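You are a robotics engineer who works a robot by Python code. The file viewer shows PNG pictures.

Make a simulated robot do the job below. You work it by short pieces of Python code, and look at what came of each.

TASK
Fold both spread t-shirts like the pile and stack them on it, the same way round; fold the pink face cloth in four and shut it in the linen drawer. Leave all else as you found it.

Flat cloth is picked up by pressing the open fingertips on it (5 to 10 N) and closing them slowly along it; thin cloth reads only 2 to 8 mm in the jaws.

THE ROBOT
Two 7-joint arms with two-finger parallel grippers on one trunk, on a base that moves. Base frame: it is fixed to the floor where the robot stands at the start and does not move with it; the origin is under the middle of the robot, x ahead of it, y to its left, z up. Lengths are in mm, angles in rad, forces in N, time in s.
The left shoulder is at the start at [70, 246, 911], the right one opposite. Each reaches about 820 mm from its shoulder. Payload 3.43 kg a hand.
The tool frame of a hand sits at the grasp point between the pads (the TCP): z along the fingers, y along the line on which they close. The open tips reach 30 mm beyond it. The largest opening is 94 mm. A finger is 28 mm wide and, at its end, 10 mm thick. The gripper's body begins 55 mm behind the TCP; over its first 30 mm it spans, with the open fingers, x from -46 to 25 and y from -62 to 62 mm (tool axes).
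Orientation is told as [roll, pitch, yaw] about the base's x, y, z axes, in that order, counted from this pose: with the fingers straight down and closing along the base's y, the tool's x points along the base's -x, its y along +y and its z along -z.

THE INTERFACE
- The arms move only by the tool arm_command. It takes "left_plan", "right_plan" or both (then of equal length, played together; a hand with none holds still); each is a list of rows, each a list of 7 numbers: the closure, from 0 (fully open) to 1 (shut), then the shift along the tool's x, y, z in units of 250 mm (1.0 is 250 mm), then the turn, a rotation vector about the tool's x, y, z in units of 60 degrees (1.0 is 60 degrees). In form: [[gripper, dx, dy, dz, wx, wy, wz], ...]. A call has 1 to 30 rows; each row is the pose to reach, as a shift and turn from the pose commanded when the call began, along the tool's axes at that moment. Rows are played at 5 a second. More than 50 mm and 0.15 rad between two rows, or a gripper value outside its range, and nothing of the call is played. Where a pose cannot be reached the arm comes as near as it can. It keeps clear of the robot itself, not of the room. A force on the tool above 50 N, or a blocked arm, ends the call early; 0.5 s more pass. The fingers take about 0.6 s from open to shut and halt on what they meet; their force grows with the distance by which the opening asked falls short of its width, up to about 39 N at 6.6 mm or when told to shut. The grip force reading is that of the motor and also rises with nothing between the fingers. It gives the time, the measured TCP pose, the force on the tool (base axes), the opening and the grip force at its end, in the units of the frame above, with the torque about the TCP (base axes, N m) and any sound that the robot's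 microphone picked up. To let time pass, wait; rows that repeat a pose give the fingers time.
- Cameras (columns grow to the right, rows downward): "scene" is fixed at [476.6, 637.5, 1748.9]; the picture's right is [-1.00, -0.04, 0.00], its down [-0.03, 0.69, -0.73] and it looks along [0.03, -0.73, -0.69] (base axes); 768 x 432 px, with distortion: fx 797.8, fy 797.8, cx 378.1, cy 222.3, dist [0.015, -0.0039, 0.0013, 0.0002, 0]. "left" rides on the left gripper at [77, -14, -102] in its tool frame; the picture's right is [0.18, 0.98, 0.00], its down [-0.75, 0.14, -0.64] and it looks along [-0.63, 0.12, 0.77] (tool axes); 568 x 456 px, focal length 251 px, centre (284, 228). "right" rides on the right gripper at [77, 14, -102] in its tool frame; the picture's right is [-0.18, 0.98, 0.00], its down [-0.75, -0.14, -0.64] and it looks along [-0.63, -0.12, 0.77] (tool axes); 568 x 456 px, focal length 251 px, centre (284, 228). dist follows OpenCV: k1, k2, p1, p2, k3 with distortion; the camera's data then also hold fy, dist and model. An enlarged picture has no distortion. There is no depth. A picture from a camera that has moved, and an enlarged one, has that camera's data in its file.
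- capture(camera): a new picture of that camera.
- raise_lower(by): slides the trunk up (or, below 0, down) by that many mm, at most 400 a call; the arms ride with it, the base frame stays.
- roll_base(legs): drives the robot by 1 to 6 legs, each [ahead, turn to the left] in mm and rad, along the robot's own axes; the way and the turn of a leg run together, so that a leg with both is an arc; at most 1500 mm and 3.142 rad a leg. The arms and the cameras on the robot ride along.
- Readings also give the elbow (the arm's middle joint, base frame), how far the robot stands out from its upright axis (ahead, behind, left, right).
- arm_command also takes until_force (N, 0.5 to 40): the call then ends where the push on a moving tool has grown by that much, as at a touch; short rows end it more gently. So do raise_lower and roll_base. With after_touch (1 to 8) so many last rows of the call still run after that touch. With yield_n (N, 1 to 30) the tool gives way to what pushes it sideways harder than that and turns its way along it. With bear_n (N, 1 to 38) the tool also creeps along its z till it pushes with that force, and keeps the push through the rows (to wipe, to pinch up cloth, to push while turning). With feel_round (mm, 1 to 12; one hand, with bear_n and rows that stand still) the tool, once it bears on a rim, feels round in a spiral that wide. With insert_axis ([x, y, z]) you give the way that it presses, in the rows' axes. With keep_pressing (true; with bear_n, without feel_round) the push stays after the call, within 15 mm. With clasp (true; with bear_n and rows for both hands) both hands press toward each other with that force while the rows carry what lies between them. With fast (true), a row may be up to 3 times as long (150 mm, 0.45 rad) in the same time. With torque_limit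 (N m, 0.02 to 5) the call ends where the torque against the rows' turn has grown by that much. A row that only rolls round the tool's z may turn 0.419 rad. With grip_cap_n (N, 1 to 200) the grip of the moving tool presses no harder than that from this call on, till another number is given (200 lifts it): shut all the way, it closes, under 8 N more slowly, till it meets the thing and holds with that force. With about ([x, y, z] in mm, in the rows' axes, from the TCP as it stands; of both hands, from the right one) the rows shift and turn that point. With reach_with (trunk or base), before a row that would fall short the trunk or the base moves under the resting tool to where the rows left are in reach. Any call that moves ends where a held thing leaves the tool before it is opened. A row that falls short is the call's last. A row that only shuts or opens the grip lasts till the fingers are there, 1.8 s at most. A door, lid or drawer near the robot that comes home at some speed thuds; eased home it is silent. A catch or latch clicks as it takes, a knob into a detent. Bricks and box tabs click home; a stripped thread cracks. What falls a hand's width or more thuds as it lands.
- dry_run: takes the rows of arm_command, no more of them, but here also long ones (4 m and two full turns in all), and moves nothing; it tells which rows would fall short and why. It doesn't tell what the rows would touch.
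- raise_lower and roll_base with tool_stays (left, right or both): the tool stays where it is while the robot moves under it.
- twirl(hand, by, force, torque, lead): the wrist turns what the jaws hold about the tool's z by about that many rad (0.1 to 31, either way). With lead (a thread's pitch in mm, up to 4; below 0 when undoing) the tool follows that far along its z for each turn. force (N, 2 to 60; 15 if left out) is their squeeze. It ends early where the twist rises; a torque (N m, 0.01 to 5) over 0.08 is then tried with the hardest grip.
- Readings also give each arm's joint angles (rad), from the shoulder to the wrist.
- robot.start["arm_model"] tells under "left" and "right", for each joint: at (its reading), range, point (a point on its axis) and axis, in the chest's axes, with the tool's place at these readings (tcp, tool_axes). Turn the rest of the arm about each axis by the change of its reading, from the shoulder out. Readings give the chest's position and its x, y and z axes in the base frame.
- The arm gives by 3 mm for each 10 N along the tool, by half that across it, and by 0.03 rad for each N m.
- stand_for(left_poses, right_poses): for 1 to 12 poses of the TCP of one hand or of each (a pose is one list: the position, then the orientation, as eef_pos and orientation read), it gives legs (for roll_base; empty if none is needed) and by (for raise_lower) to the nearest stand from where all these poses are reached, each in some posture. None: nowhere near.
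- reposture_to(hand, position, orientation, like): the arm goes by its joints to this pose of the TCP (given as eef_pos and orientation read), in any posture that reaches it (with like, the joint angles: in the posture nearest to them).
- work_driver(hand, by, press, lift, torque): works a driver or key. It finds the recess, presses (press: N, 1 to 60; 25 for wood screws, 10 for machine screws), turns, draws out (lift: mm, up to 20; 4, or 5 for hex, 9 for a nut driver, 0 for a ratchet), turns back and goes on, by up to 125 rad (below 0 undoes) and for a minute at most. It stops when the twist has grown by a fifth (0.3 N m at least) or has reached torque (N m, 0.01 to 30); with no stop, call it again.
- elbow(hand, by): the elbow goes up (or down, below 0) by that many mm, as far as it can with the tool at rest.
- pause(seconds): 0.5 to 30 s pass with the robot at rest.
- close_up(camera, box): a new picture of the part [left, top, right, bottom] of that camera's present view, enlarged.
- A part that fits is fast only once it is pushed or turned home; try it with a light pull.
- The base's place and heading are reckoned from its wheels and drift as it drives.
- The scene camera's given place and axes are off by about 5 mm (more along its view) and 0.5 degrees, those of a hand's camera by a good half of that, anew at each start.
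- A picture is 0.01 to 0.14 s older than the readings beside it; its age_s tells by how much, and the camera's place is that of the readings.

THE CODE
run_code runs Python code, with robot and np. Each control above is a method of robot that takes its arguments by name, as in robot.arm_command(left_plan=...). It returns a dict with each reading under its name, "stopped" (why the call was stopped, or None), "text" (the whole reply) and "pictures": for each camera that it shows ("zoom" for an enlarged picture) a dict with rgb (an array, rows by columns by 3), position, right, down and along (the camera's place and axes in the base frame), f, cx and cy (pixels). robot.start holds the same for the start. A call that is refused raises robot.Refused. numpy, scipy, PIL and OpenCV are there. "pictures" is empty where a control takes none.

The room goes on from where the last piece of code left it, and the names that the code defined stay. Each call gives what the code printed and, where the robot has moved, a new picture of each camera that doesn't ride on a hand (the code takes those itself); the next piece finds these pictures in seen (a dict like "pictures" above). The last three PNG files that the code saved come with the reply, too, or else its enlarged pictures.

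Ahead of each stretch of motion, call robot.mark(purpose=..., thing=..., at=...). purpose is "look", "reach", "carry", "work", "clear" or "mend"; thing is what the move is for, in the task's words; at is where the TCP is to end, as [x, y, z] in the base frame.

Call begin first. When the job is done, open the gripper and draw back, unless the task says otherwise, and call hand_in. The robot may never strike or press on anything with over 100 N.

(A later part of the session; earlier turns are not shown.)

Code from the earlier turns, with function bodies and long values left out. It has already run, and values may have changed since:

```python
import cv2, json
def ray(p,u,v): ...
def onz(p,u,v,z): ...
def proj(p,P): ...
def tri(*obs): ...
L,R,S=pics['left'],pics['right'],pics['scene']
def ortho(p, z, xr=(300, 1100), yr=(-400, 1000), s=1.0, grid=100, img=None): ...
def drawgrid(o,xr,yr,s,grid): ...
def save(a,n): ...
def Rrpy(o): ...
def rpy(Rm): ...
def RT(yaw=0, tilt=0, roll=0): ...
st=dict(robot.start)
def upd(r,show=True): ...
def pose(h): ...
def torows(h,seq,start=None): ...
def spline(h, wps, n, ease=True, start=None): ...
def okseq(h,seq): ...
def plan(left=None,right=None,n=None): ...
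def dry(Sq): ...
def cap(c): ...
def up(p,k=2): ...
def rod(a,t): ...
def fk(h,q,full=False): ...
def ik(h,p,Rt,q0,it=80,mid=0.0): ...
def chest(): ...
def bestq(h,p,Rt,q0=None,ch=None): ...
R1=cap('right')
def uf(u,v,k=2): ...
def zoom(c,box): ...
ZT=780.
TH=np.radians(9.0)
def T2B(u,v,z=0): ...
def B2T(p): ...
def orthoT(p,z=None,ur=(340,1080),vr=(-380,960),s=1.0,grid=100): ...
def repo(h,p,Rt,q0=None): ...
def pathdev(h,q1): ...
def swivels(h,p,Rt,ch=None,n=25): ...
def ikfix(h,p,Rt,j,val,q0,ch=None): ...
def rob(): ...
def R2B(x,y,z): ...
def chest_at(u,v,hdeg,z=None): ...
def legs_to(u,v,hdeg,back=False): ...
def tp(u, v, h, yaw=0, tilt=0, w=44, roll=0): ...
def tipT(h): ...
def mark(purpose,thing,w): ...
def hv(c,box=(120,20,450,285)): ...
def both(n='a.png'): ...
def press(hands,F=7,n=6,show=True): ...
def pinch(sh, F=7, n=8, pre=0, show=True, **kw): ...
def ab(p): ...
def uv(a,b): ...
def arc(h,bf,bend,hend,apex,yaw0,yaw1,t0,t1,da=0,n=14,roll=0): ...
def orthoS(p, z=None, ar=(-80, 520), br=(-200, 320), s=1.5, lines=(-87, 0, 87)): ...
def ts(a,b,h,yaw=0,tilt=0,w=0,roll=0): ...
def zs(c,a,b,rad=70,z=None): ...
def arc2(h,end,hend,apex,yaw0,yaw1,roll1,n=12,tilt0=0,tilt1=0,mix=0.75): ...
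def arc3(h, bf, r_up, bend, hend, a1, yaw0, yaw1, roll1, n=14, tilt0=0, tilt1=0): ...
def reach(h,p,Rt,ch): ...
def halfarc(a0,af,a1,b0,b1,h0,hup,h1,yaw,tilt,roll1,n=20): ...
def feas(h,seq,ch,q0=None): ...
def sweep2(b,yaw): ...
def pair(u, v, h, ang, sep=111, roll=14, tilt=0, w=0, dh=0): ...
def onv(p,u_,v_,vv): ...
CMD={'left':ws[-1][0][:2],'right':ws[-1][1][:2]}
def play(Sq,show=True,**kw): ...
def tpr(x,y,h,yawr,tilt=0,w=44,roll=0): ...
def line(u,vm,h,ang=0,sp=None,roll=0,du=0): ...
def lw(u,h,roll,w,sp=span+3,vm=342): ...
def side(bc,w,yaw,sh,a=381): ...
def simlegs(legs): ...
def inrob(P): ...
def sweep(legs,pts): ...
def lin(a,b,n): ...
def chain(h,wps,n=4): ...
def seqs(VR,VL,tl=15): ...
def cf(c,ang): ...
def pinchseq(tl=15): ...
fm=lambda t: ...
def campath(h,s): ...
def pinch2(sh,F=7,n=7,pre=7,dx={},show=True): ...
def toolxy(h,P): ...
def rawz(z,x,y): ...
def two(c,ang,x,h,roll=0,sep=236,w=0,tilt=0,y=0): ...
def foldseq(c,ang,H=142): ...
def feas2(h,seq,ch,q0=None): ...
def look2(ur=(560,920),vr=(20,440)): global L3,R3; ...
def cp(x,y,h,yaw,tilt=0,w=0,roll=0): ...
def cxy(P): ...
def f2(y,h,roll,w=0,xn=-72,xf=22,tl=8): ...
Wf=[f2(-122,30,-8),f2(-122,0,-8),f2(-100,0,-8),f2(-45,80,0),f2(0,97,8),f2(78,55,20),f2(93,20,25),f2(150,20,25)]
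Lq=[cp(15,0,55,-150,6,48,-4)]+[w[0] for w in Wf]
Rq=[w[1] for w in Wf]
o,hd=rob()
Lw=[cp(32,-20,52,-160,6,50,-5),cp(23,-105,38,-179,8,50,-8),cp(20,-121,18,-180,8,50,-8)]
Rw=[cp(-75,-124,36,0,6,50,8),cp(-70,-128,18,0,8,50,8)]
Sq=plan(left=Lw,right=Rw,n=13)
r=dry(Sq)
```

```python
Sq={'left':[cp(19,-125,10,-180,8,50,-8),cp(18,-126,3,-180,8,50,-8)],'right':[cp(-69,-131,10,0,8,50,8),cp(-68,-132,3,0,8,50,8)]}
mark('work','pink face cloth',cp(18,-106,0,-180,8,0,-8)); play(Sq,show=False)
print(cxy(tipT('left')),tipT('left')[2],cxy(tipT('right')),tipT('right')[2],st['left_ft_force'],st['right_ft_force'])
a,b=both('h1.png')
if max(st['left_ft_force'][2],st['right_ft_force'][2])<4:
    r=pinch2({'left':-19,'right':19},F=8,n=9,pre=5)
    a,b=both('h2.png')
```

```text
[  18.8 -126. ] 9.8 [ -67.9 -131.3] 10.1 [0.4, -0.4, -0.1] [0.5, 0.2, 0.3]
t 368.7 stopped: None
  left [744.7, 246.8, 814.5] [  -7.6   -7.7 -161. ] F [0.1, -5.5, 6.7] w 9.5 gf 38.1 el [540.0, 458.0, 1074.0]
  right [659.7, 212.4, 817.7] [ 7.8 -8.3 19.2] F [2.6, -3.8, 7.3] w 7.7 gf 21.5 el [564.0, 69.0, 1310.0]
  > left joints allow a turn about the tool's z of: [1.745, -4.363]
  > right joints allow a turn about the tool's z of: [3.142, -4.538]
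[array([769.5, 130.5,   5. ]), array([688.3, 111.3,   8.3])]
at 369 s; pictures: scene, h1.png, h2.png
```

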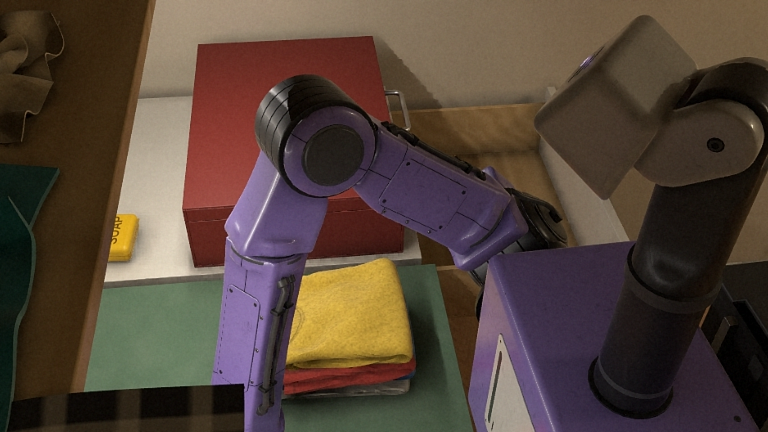

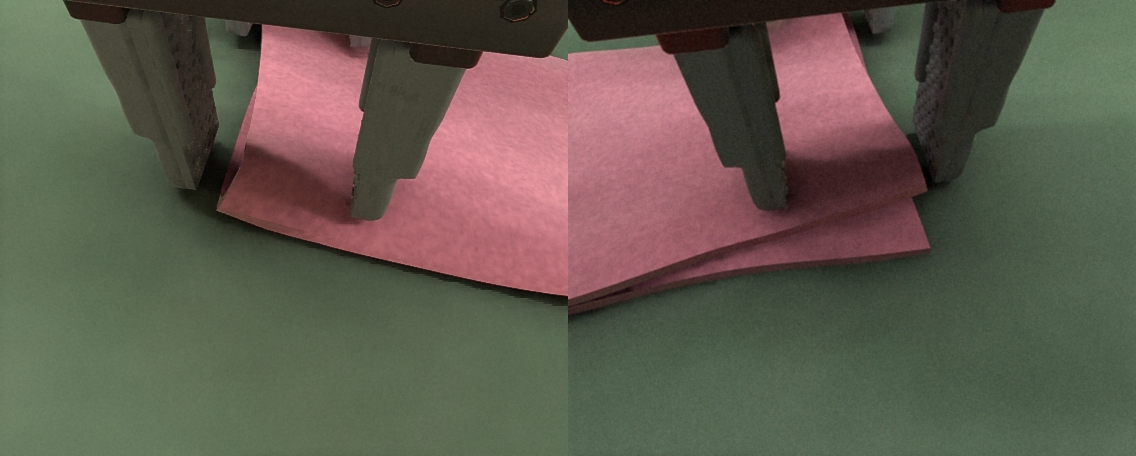

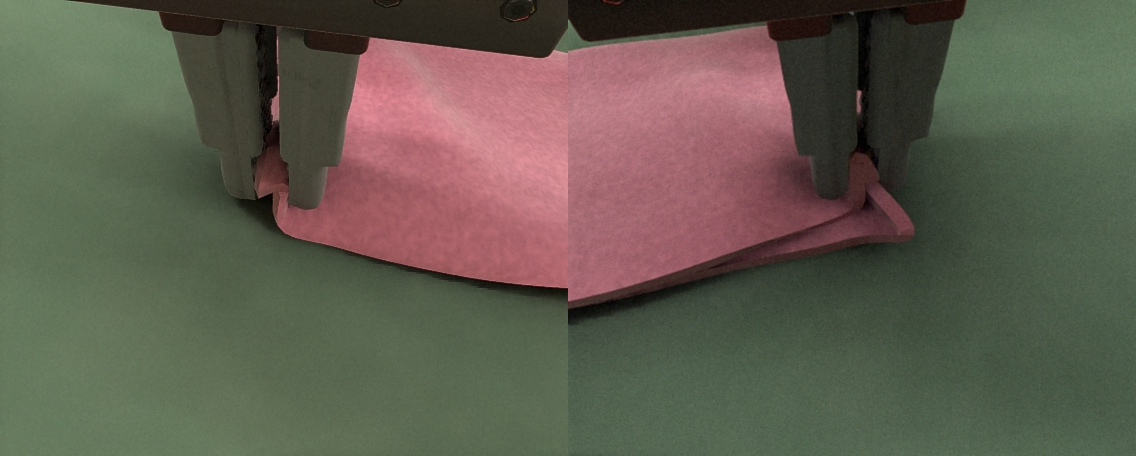

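```python
def f2(y,h,roll,w=0,xn=-68,xf=17,tl=8,dy=4): return cp(xf,y+dy,h,-180,tl,w,roll),cp(xn,y,h,0,tl,w,-roll)
W=[f2(-96,42,-6),f2(-58,78,-2),f2(-8,95,3),f2(40,85,8),f2(72,58,12),f2(87,28,15)]
Sq=plan(left=[w[0] for w in W],right=[w[1] for w in W],n=16)
r=dry(Sq); print(r['text'][:600])
if 'every row' in r['text']:
    mark('work','pink face cloth',W[-1][1]); play(Sq); print(cxy(tipT('left')),tipT('left')[2],cxy(tipT('right')),tipT('right')[2])
    look2((590,860),(120,500)); a,b=both('h3.png')
```

```text
dry 16 : every row is in reach
every row is in reach
t 374.4 stopped: None
  left [677.0, 449.3, 839.1] [  14.4   -8.4 -161.1] F [-2.2, -0.3, 0.0] w 9.4 gf 36.4 el [429.0, 711.0, 1074.0]
  right [591.0, 415.2, 840.5] [-14.6  -7.9  19.1] F [2.2, 0.8, 0.0] w 6.6 gf 17.6 el [603.0, 150.0, 1160.0]
  > left joints allow a turn about the tool's z of: [1.396, -6.109]
  > right joints allow a turn about the tool's z of: [1.047, -5.585]
[17.4 93.2] 30.4 [-66.7  88.8] 31.7
at 374 s; pictures: scene, h1.png, h2.png, h3.png
```

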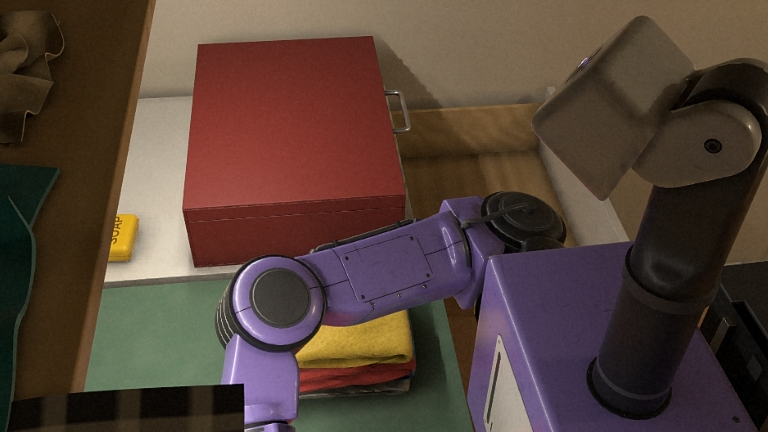

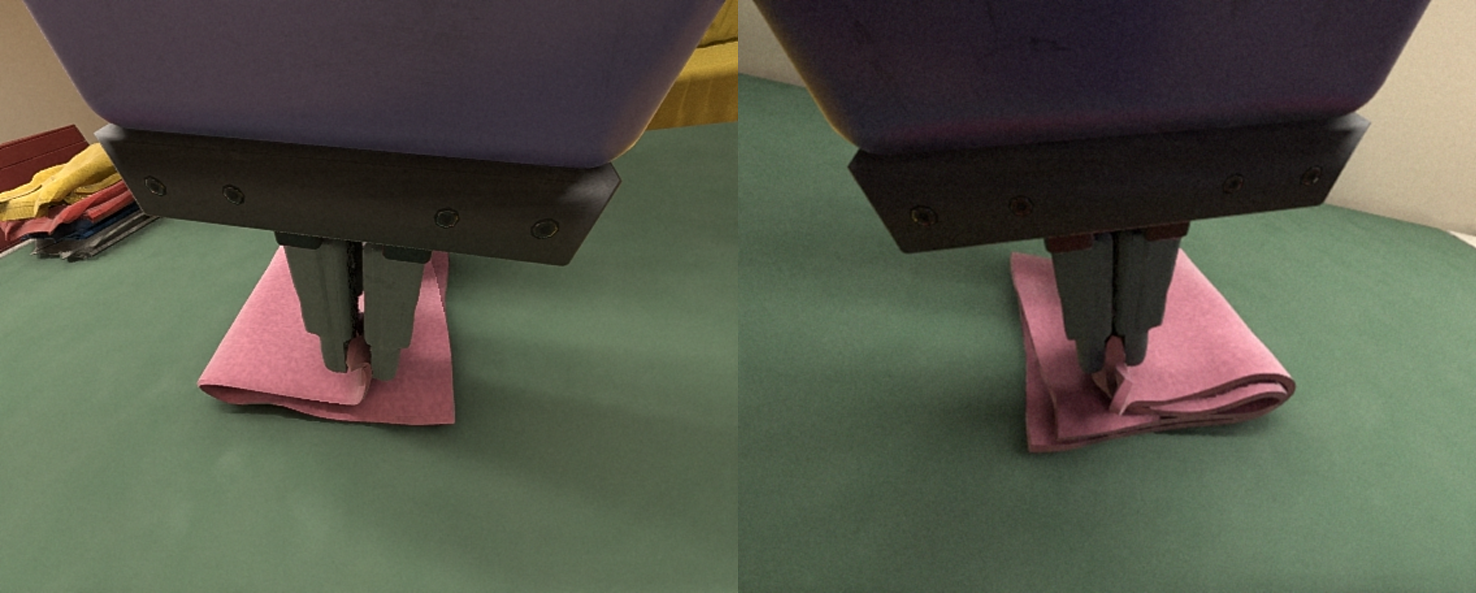

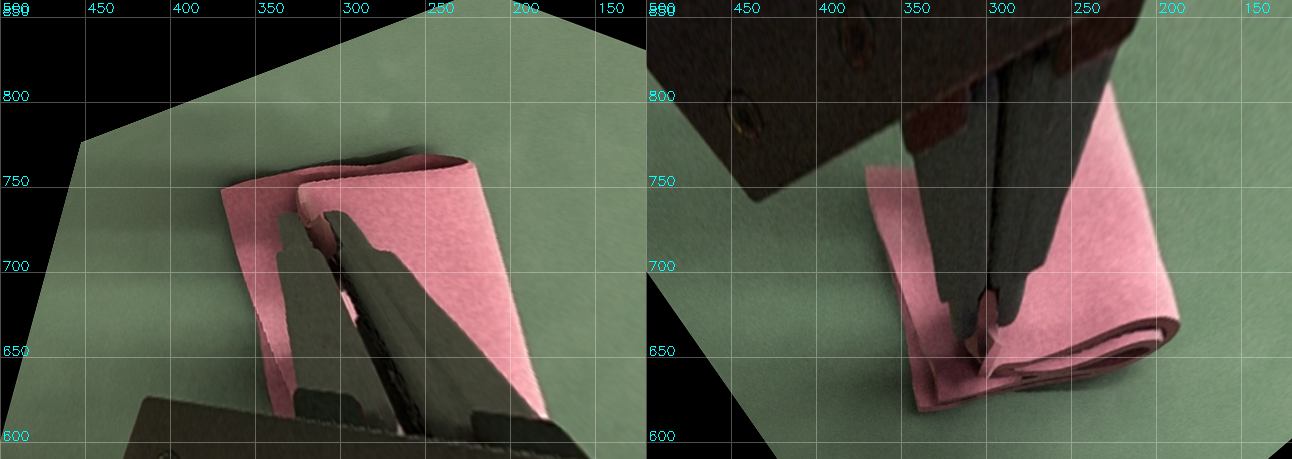

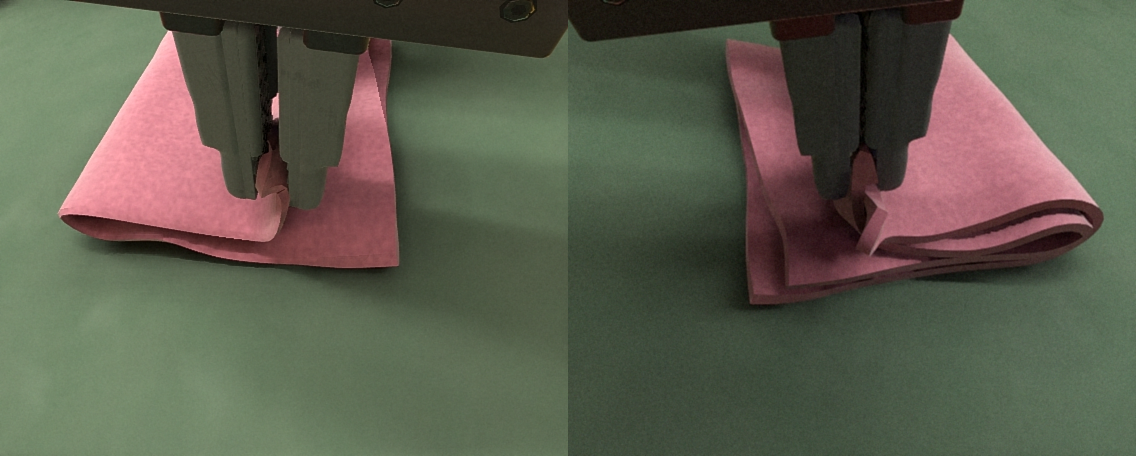

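```python
W=[f2(85,22,15,0),f2(90,20,15,22),f2(97,19,14,38),f2(103,20,12,48)]
W[0]=(W[0][0][:2]+(1.,),W[0][1][:2]+(1.,))
Sq={'left':[w[0] for w in W],'right':[w[1] for w in W]}
r=dry(Sq); print(r['text'][:600])
if 'every row' in r['text']:
    mark('work','pink face cloth',W[-1][1]); play(Sq); print(cxy(tipT('left')),tipT('left')[2],cxy(tipT('right')),tipT('right')[2])
    a,b=both('h3.png')
```

```text
dry 4 : every row is in reach
every row is in reach
t 375.6 stopped: None
  left [672.4, 462.3, 838.4] [  12.2   -7.7 -160.8] F [1.2, 0.8, -0.2] w 48.1 gf 0.0 el [424.0, 716.0, 1078.0]
  right [585.5, 426.3, 837.3] [-12.3  -8.1  18.9] F [-0.3, -0.5, -1.2] w 48.5 gf 0.1 el [602.0, 154.0, 1158.0]
  > left joints allow a turn about the tool's z of: [1.396, -6.109]
  > right joints allow a turn about the tool's z of: [1.047, -5.411]
[ 17.7 108.1] 29.3 [-68.2 102.3] 28.3
at 376 s; pictures: scene, h3.png
```

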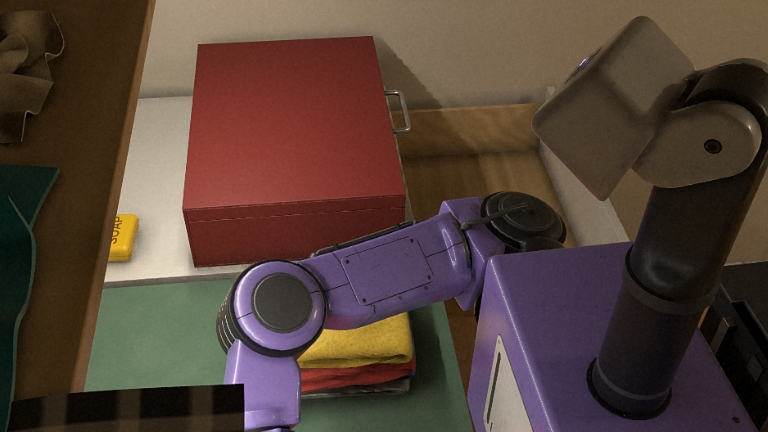

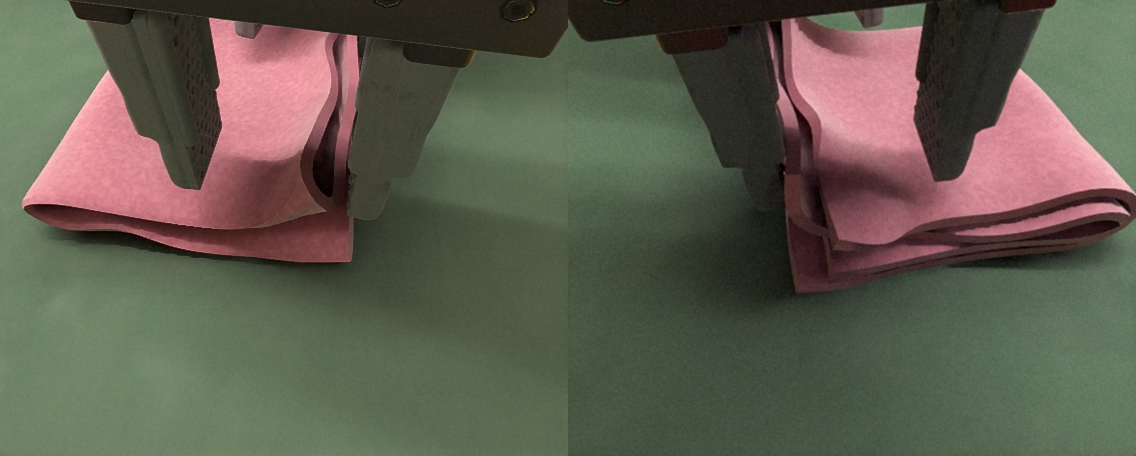

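```python
W=[f2(115,19,6,48),f2(128,20,1,48),f2(141,20,-3,48),f2(151,21,-5,48),f2(152,34,-5,48),f2(135,60,-5,50)]
Sq={'left':[w[0] for w in W],'right':[w[1] for w in W]}
r=dry(Sq); print(r['text'][:600])
if 'every row' in r['text']:
    mark('work','pink face cloth',W[-1][1]); play(Sq); print(cxy(tipT('left')),tipT('left')[2],cxy(tipT('right')),tipT('right')[2])
    look2((590,860),(120,500)); a,b=both('h3.png')
```

```text
dry 6 : every row is in reach
every row is in reach
t 377.6 stopped: None
  left [665.2, 483.2, 874.9] [  -4.9   -8.1 -161. ] F [0.4, -0.2, -1.1] w 51.2 gf 0.1 el [449.0, 698.0, 1115.0]
  right [577.8, 449.1, 874.5] [ 5.4 -7.8 19. ] F [0.6, 0.1, 0.2] w 48.5 gf 0.0 el [625.0, 108.0, 1157.0]
  > left joints allow a turn about the tool's z of: [2.094, -5.585]
  > right joints allow a turn about the tool's z of: [1.222, -5.061]
[ 17.4 139.1] 65.3 [-68.1 135.6] 64.9
at 378 s; pictures: scene, h1.png, h2.png, h3.png
```

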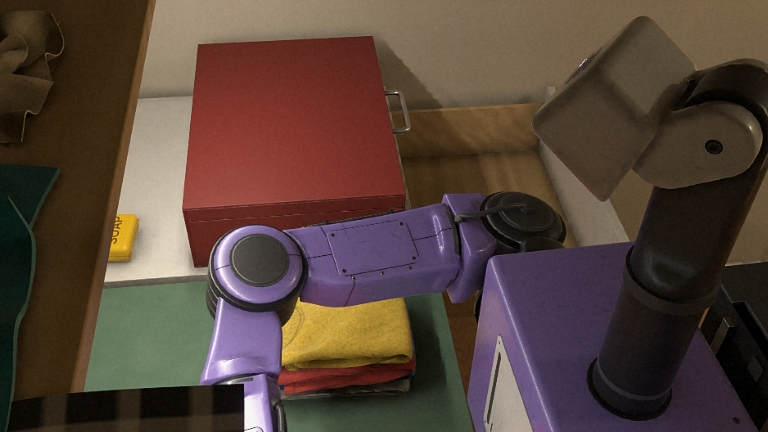

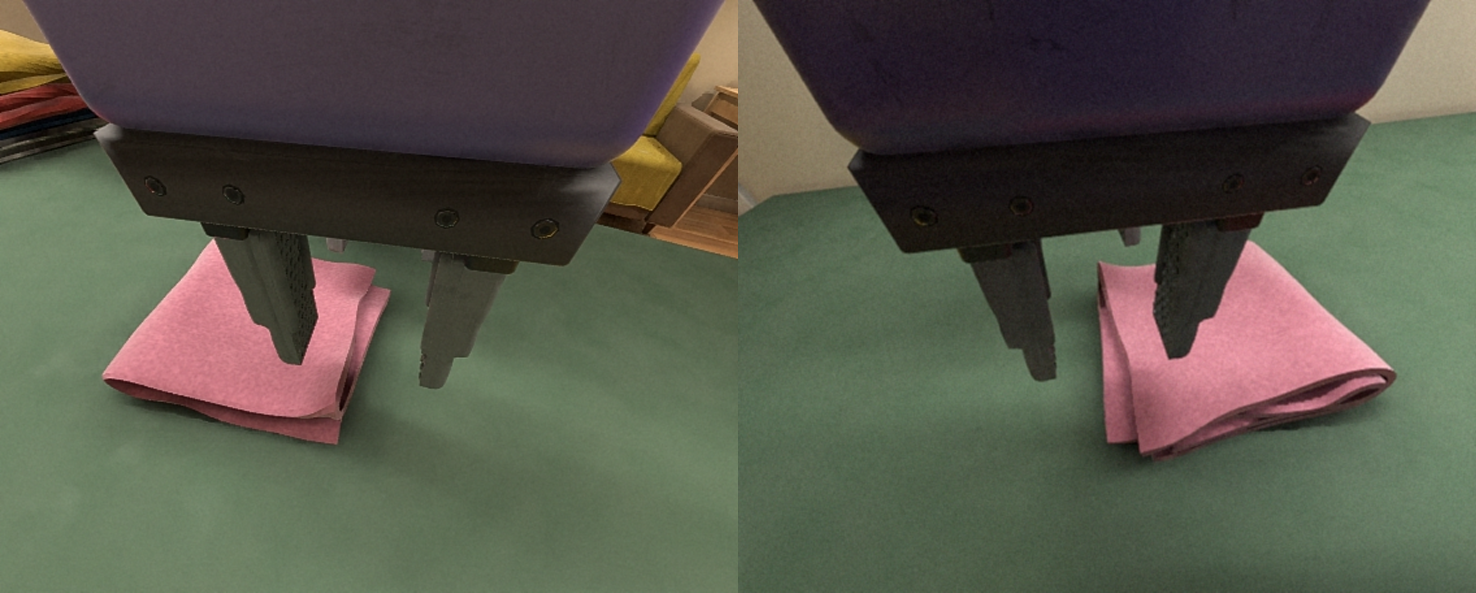

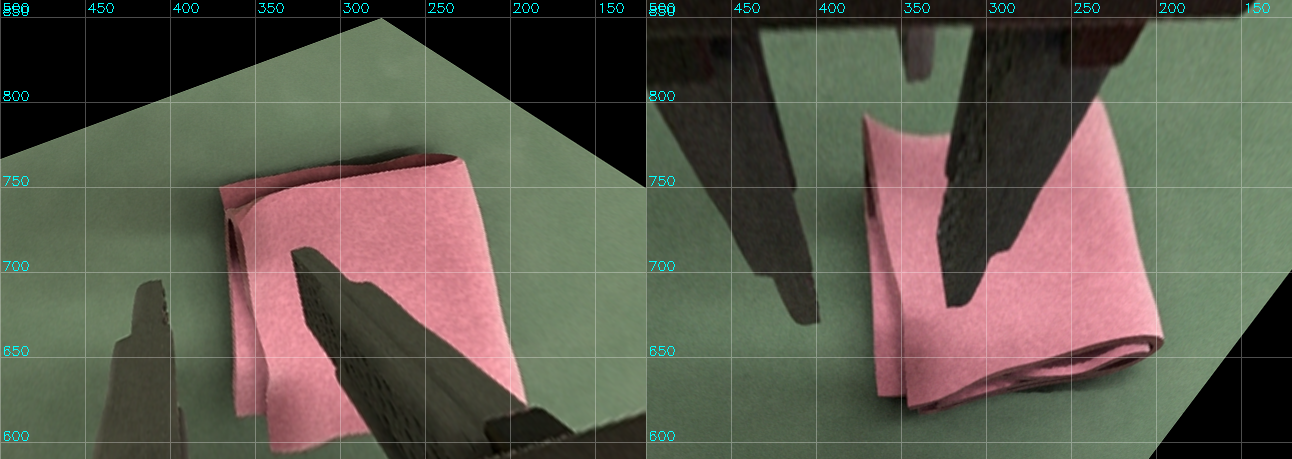

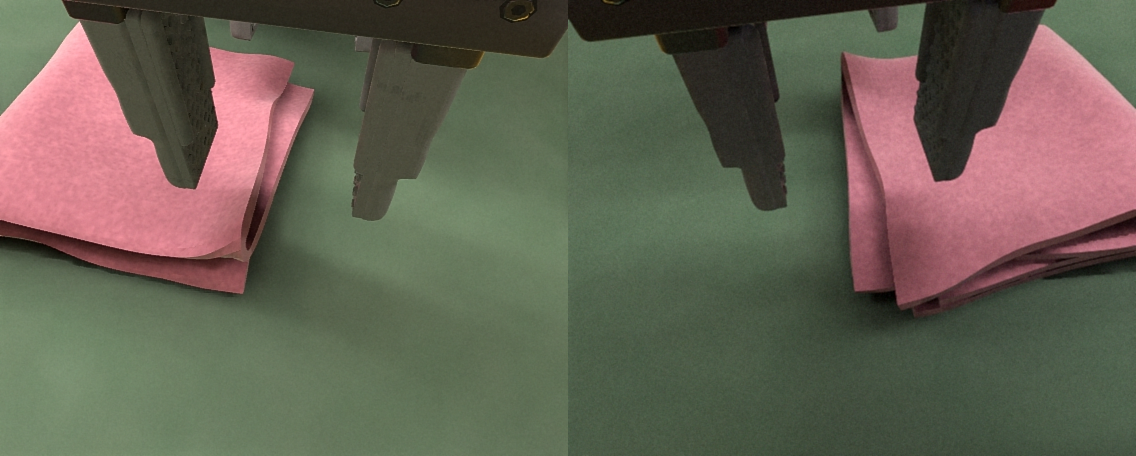

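```python
save(np.hstack([up(R1,1.3),up(R,1.3)]),'h1.png')
save(cv2.resize(S['rgb'][60:340,380:660],None,fx=3.5,fy=3.5,interpolation=cv2.INTER_CUBIC),'h2.png')
Sx=cap('scene')
for nm,(x,y) in {'far top':(545,103),'far top cab':(404,112),'near top':(615,255),'near top cab':(437,267),'panel far':(552,87),'panel near':(631,250)}.items():
    print(nm,[B2T(onz(Sx,x,y,z)).round().tolist() for z in (720,740,760)])
for nm,(x,y) in {'floor far':(540,149),'floor far cab':(404,158),'near outer bottom':(603,304),'panel near bottom':(610,317)}.items():
    print(nm,[B2T(onz(Sx,x,y,z)).round().tolist() for z in (580,600,620,640)])
```

```text
far top [[34.0, -866.0, 720.0], [45.0, -839.0, 740.0], [55.0, -811.0, 760.0]]
far top cab [[351.0, -868.0, 720.0], [355.0, -840.0, 740.0], [359.0, -813.0, 760.0]]
near top [[34.0, -392.0, 720.0], [45.0, -373.0, 740.0], [55.0, -355.0, 760.0]]
near top cab [[357.0, -398.0, 720.0], [361.0, -380.0, 740.0], [365.0, -361.0, 760.0]]
panel far [[2.0, -926.0, 720.0], [13.0, -897.0, 740.0], [24.0, -868.0, 760.0]]
panel near [[2.0, -401.0, 720.0], [13.0, -382.0, 740.0], [24.0, -363.0, 760.0]]
floor far [[23.0, -878.0, 580.0], [32.0, -853.0, 600.0], [41.0, -829.0, 620.0], [51.0, -804.0, 640.0]]
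floor far cab [[346.0, -881.0, 580.0], [350.0, -856.0, 600.0], [353.0, -832.0, 620.0], [357.0, -807.0, 640.0]]
near outer bottom [[27.0, -396.0, 580.0], [37.0, -380.0, 600.0], [46.0, -363.0, 620.0], [55.0, -347.0, 640.0]]
panel near bottom [[24.0, -363.0, 580.0], [34.0, -347.0, 600.0], [43.0, -332.0, 620.0], [52.0, -316.0, 640.0]]
at 378 s; pictures: h1.png, h2.png
```

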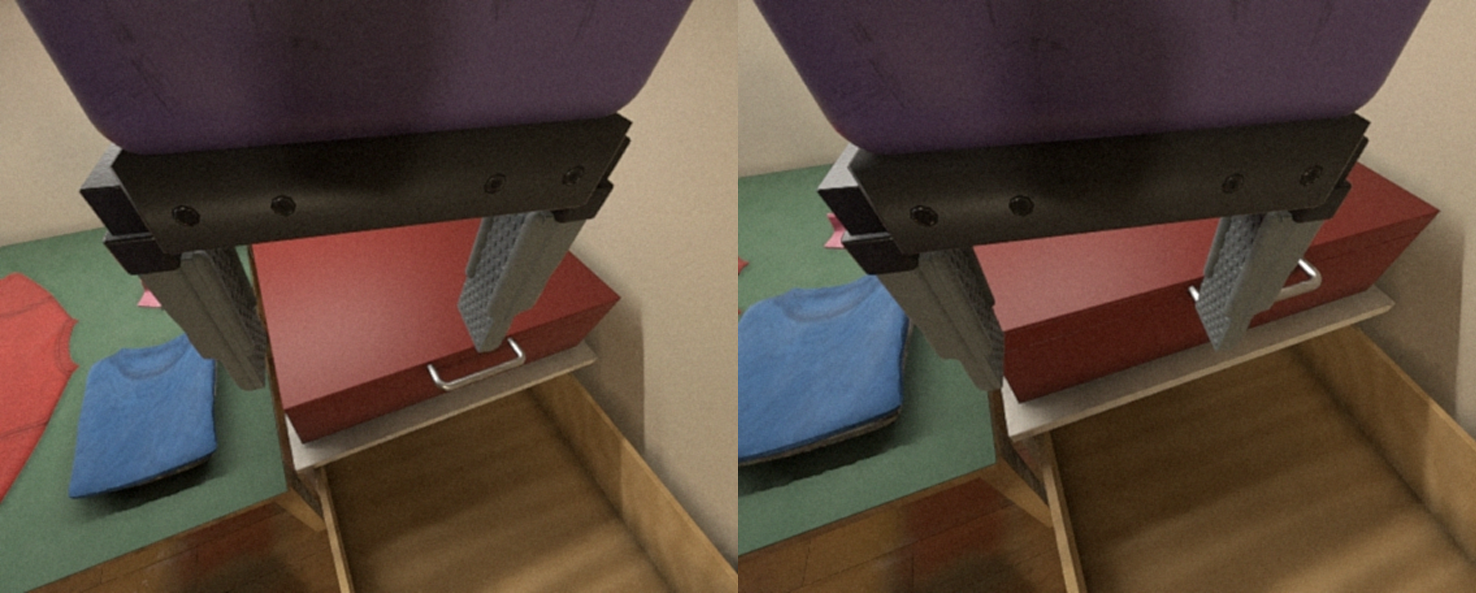

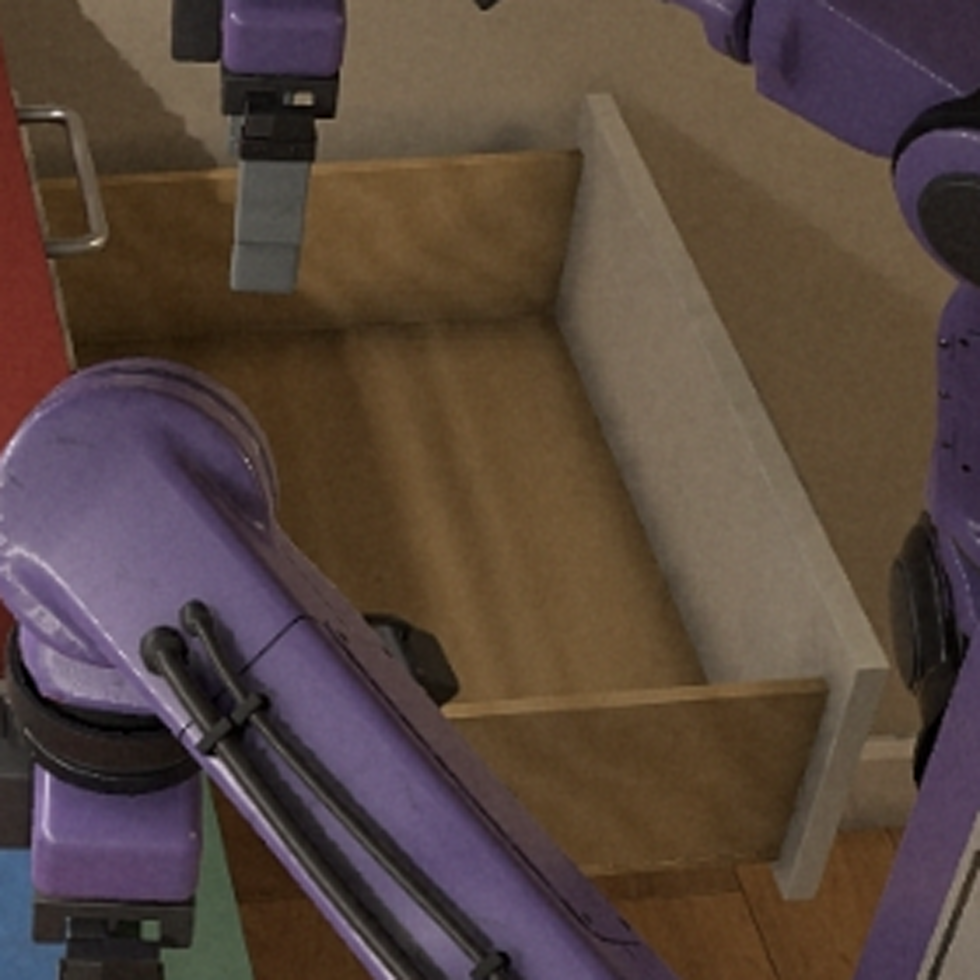

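```python
def ob(p,x,y): return (p,*uf(x,y,1.3))
for nm,(a1,a2) in {'cab top L':((297,468),(1011-738,436)),'cab top R':((596,358),(1393-738,304)),'box TR':((620,297),(1438-738,211)),'box TL':((287,408),(1003-738,331))}.items():
    X,e=tri(ob(R1,*a1),ob(R,*a2)); print(nm,B2T(X).round(),e)
# lines along u: intersect in the (v,z) plane
def line_vz(obs):
    A=np.zeros((2,2)); b=np.zeros(2)
    for p,x,y in obs:
        o,d=ray(p,x,y); o=B2T(o)[1:]; d=B2T(d)[1:]; d=d/np.linalg.norm(d); M=np.eye(2)-np.outer(d,d); A+=M; b+=M@o
    return np.linalg.solve(A,b).round()
print('near rim',line_vz([ob(R,1068-738,560),ob(R1,340,560),(Sx,520,261.5)]))
print('far rim',line_vz([ob(R,1420-738,382),ob(R1,660,480),(Sx,470,107.5)]))
print('far floor',line_vz([ob(R,1330-738,408),ob(R1,600,490),(Sx,470,153.5)]))
```

```text
cab top L [ 404. -371.  756.] [0.6, 0.6]
cab top R [ 392. -891.  776.] [0.5, 0.5]
box TR [ 424. -879.  908.] [0.3, 0.3]
box TL [ 427. -397.  911.] [5.7, 5.7]
near rim [-397.  718.]
far rim [-884.  713.]
far floor [-848.  603.]
at 378 s; pictures: none, as the robot has not moved
```

```python
Lw=[cp(10,175,110,-160,4,50,0),tpr(360,225,190,-100,0,50)]
Rw=[cp(-50,70,66,0,4,50,10),cp(-28,14,48,0,0,52,13)]
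Sq=plan(left=Lw,right=Rw,n=14)
r=dry(Sq); print(r['text'][:600])
if 'every row' in r['text']:
    mark('reach','pink face cloth',Rw[-1]); play(Sq); print(cxy(tipT('left')),tipT('left')[2],cxy(tipT('right')),tipT('right')[2])
    L3=cap('left'); R3=cap('right')
    save(np.hstack([up(L3,1.3),up(R3,1.3)]),'h1.png')
    a=orthoT(R3,ZT+16,(590,860),(120,500),1.7,50); b=orthoT(L3,ZT+16,(590,860),(120,500),1.7,50)
    save(np.hstack([b,a]),'h2.png')
    b=hv('right'); save(b['rgb'][::-1,::-1],'h3.png')
```

```text
dry 14 : every row is in reach
every row is in reach
t 381.0 stopped: None
  left [542.7, 522.7, 999.5] [  0.2   0.  -88.1] F [0.1, 0.2, -0.6] w 51.2 gf 0.0 el [309.0, 764.0, 1172.0]
  right [659.3, 344.4, 866.0] [12.8 -0.1 18.8] F [0.8, 0.7, 0.9] w 51.3 gf 0.1 el [647.0, -21.0, 1129.0]
  > left joints allow a turn about the tool's z of: [3.142, -3.491]
  > right joints allow a turn about the tool's z of: [2.443, -4.712]
[-81.2 213.8] 189.5 [-29.   13.9] 56.7
at 381 s; pictures: scene, h1.png, h2.png, h3.png
```

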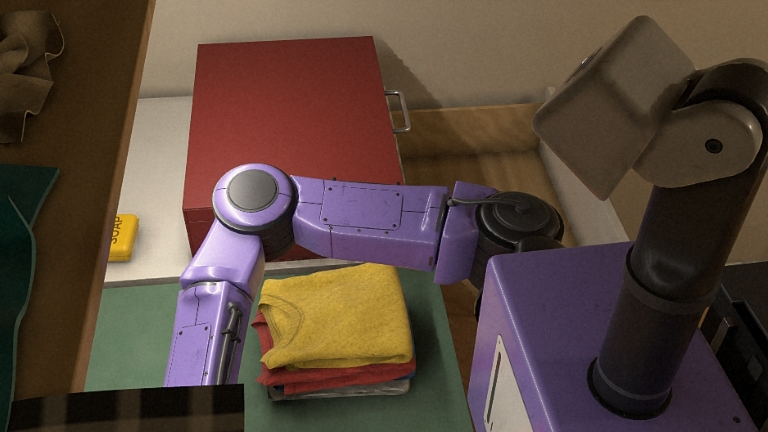

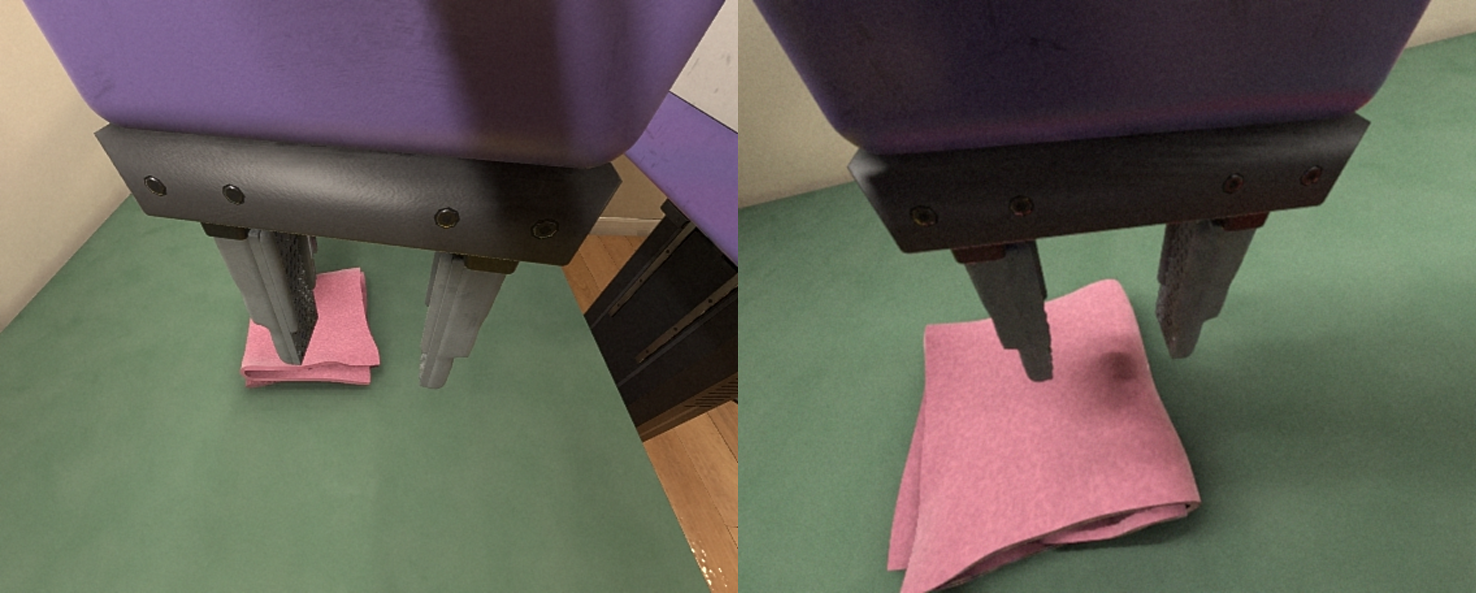

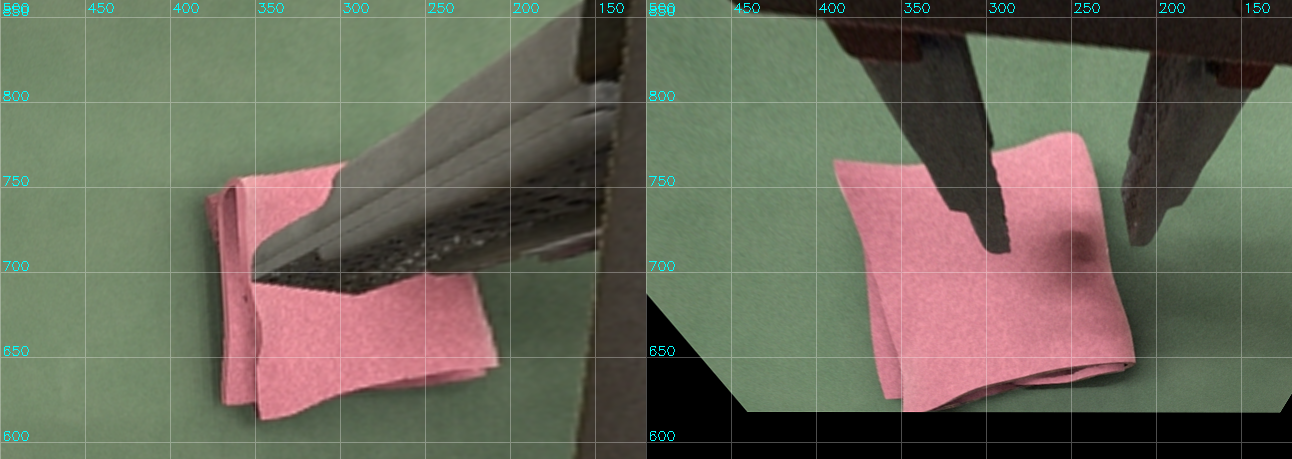

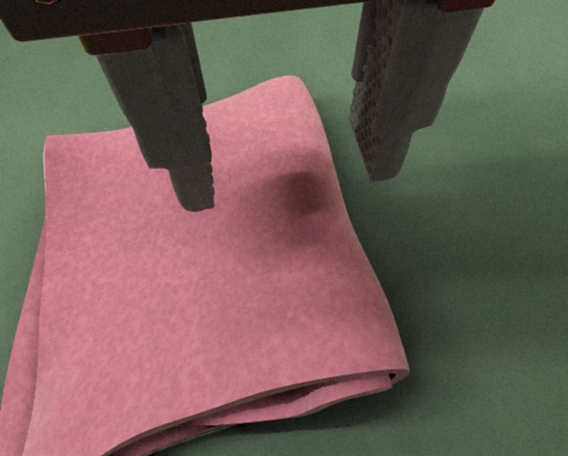

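```python
Sq={'right':[cp(-28,16,30,0,0,52,13),cp(-28,17,14,0,0,52,12.5),cp(-28,17,5,0,0,52,12),cp(-28,17,0.5,0,0,52,12)]}
mark('reach','pink face cloth',Sq['right'][-1]); play(Sq); print(cxy(tipT('right')),tipT('right')[2])
b=hv('right'); save(b['rgb'][::-1,::-1],'h3.png')
```

```text
t 382.1 stopped: None
  left [542.8, 522.4, 999.5] [  0.1   0.  -88.1] F [0.3, -0.1, -0.3] w 51.2 gf 0.0 el [310.0, 764.0, 1170.0]
  right [659.8, 348.5, 818.2] [12.3  0.2 18.8] F [0.9, -0.8, 3.4] w 51.3 gf 0.1 el [647.0, -9.0, 1103.0]
  > right joints allow a turn about the tool's z of: [2.443, -4.712]
[-27.4  17.3] 8.9
at 382 s; pictures: scene, h3.png
```

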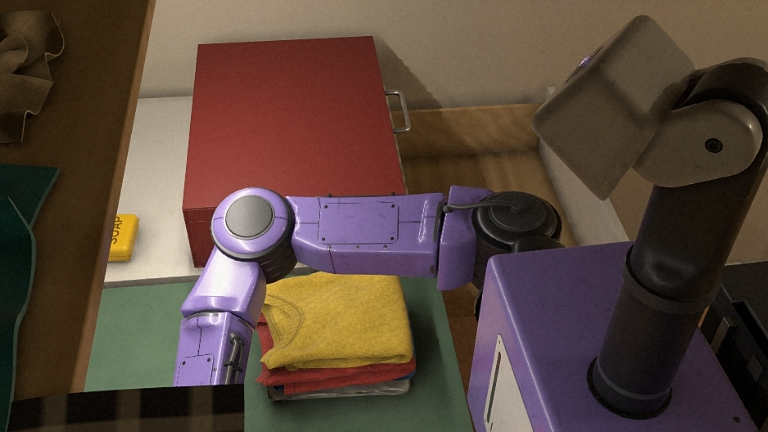

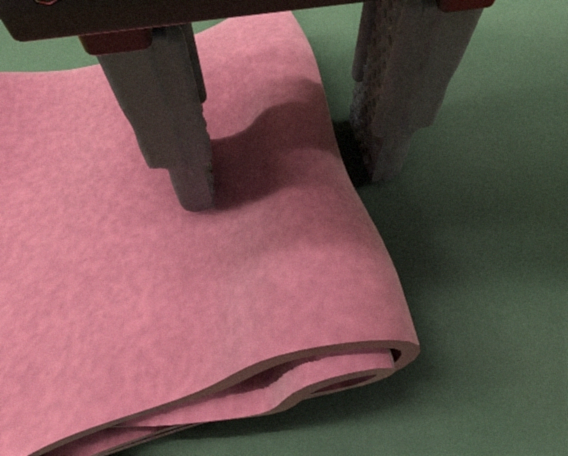

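```python
rows=[]
for w in (52,47,41,35,30,25,20,16):
    ph=np.degrees(np.arcsin(11.5/(w+10))); rows.append(cp(-28,42-(52-w)*0.1-w/2*np.cos(np.radians(ph)),0.3,0,0,w,ph))
last=rows[-1]; rows+=[(last[0],last[1],1-9/94),(last[0],last[1],1.)]
Sq={'right':rows}
r=dry(Sq)
if 'every row' in r['text']:
    mark('work','pink face cloth',rows[-1]); play(Sq); print(cxy(tipT('right')),tipT('right')[2])
    b=hv('right'); a=zoom('left',[240,120,400,280]); save(np.hstack([a['rgb'][::-1,::-1],b['rgb'][::-1,::-1]]),'h3.png')
```

```text
dry 10 : every row is in reach
t 384.6 stopped: None
  left [541.8, 522.2, 1000.1] [  0.1   0.  -88.1] F [0.0, -0.5, -0.5] w 51.2 gf 0.0 el [310.0, 764.0, 1170.0]
  right [656.7, 355.5, 818.3] [26.3 -0.3 19.2] F [1.2, 1.7, 9.2] w 12.2 gf 38.1 el [641.0, -46.0, 1074.0]
  > right joints allow a turn about the tool's z of: [3.316, -4.363]
[-27.9  31.8] 11.4
at 385 s; pictures: scene, h3.png
```

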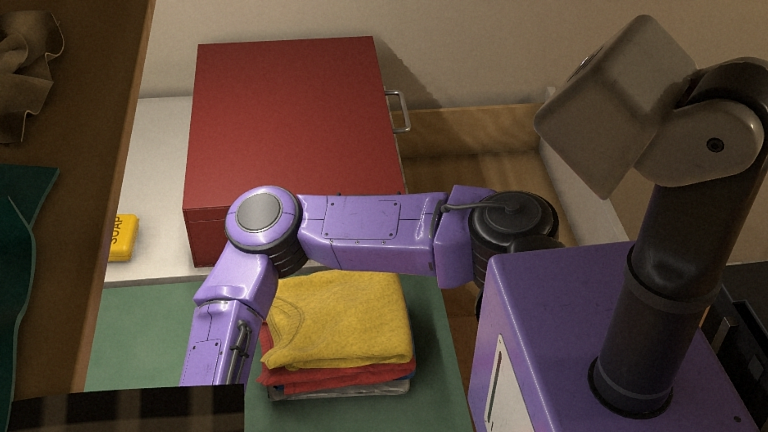

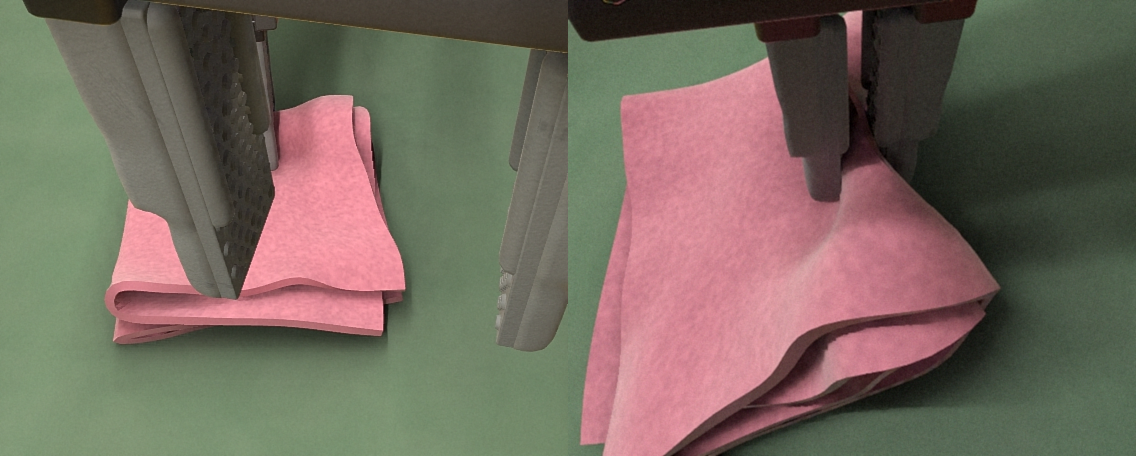

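```python
Rw=[cp(-28,42,60,0,0,0,26),cp(-35,50,140,0,0,0,24),cp(-55,10,190,0,0,0,22)]
Sq=plan(right=Rw,n=11)
r=dry(Sq)
if 'every row' in r['text']:
    mark('carry','pink face cloth',Rw[-1]); play(Sq); print(cxy(tipT('right')),tipT('right'))
    L3=cap('left'); R3=cap('right')
    save(np.hstack([up(L3,1.3),up(R3,1.3)]),'h1.png')
    b=hv('right'); save(b['rgb'][::-1,::-1],'h3.png')
```

```text
dry 11 : every row is in reach
t 387.2 stopped: None
  left [542.4, 522.1, 1000.0] [  0.1   0.  -88.1] F [0.1, -0.1, -0.1] w 51.2 gf 0.1 el [310.0, 764.0, 1169.0]
  right [638.0, 328.1, 1000.8] [22.4  0.  18.9] F [1.0, 0.6, 0.8] w 11.9 gf 36.6 el [632.0, -75.0, 1176.0]
  > right joints allow a turn about the tool's z of: [2.793, -5.411]
[-54.6  10.1] [679.5 235.5 193.1]
at 388 s; pictures: scene, h1.png, h3.png
```

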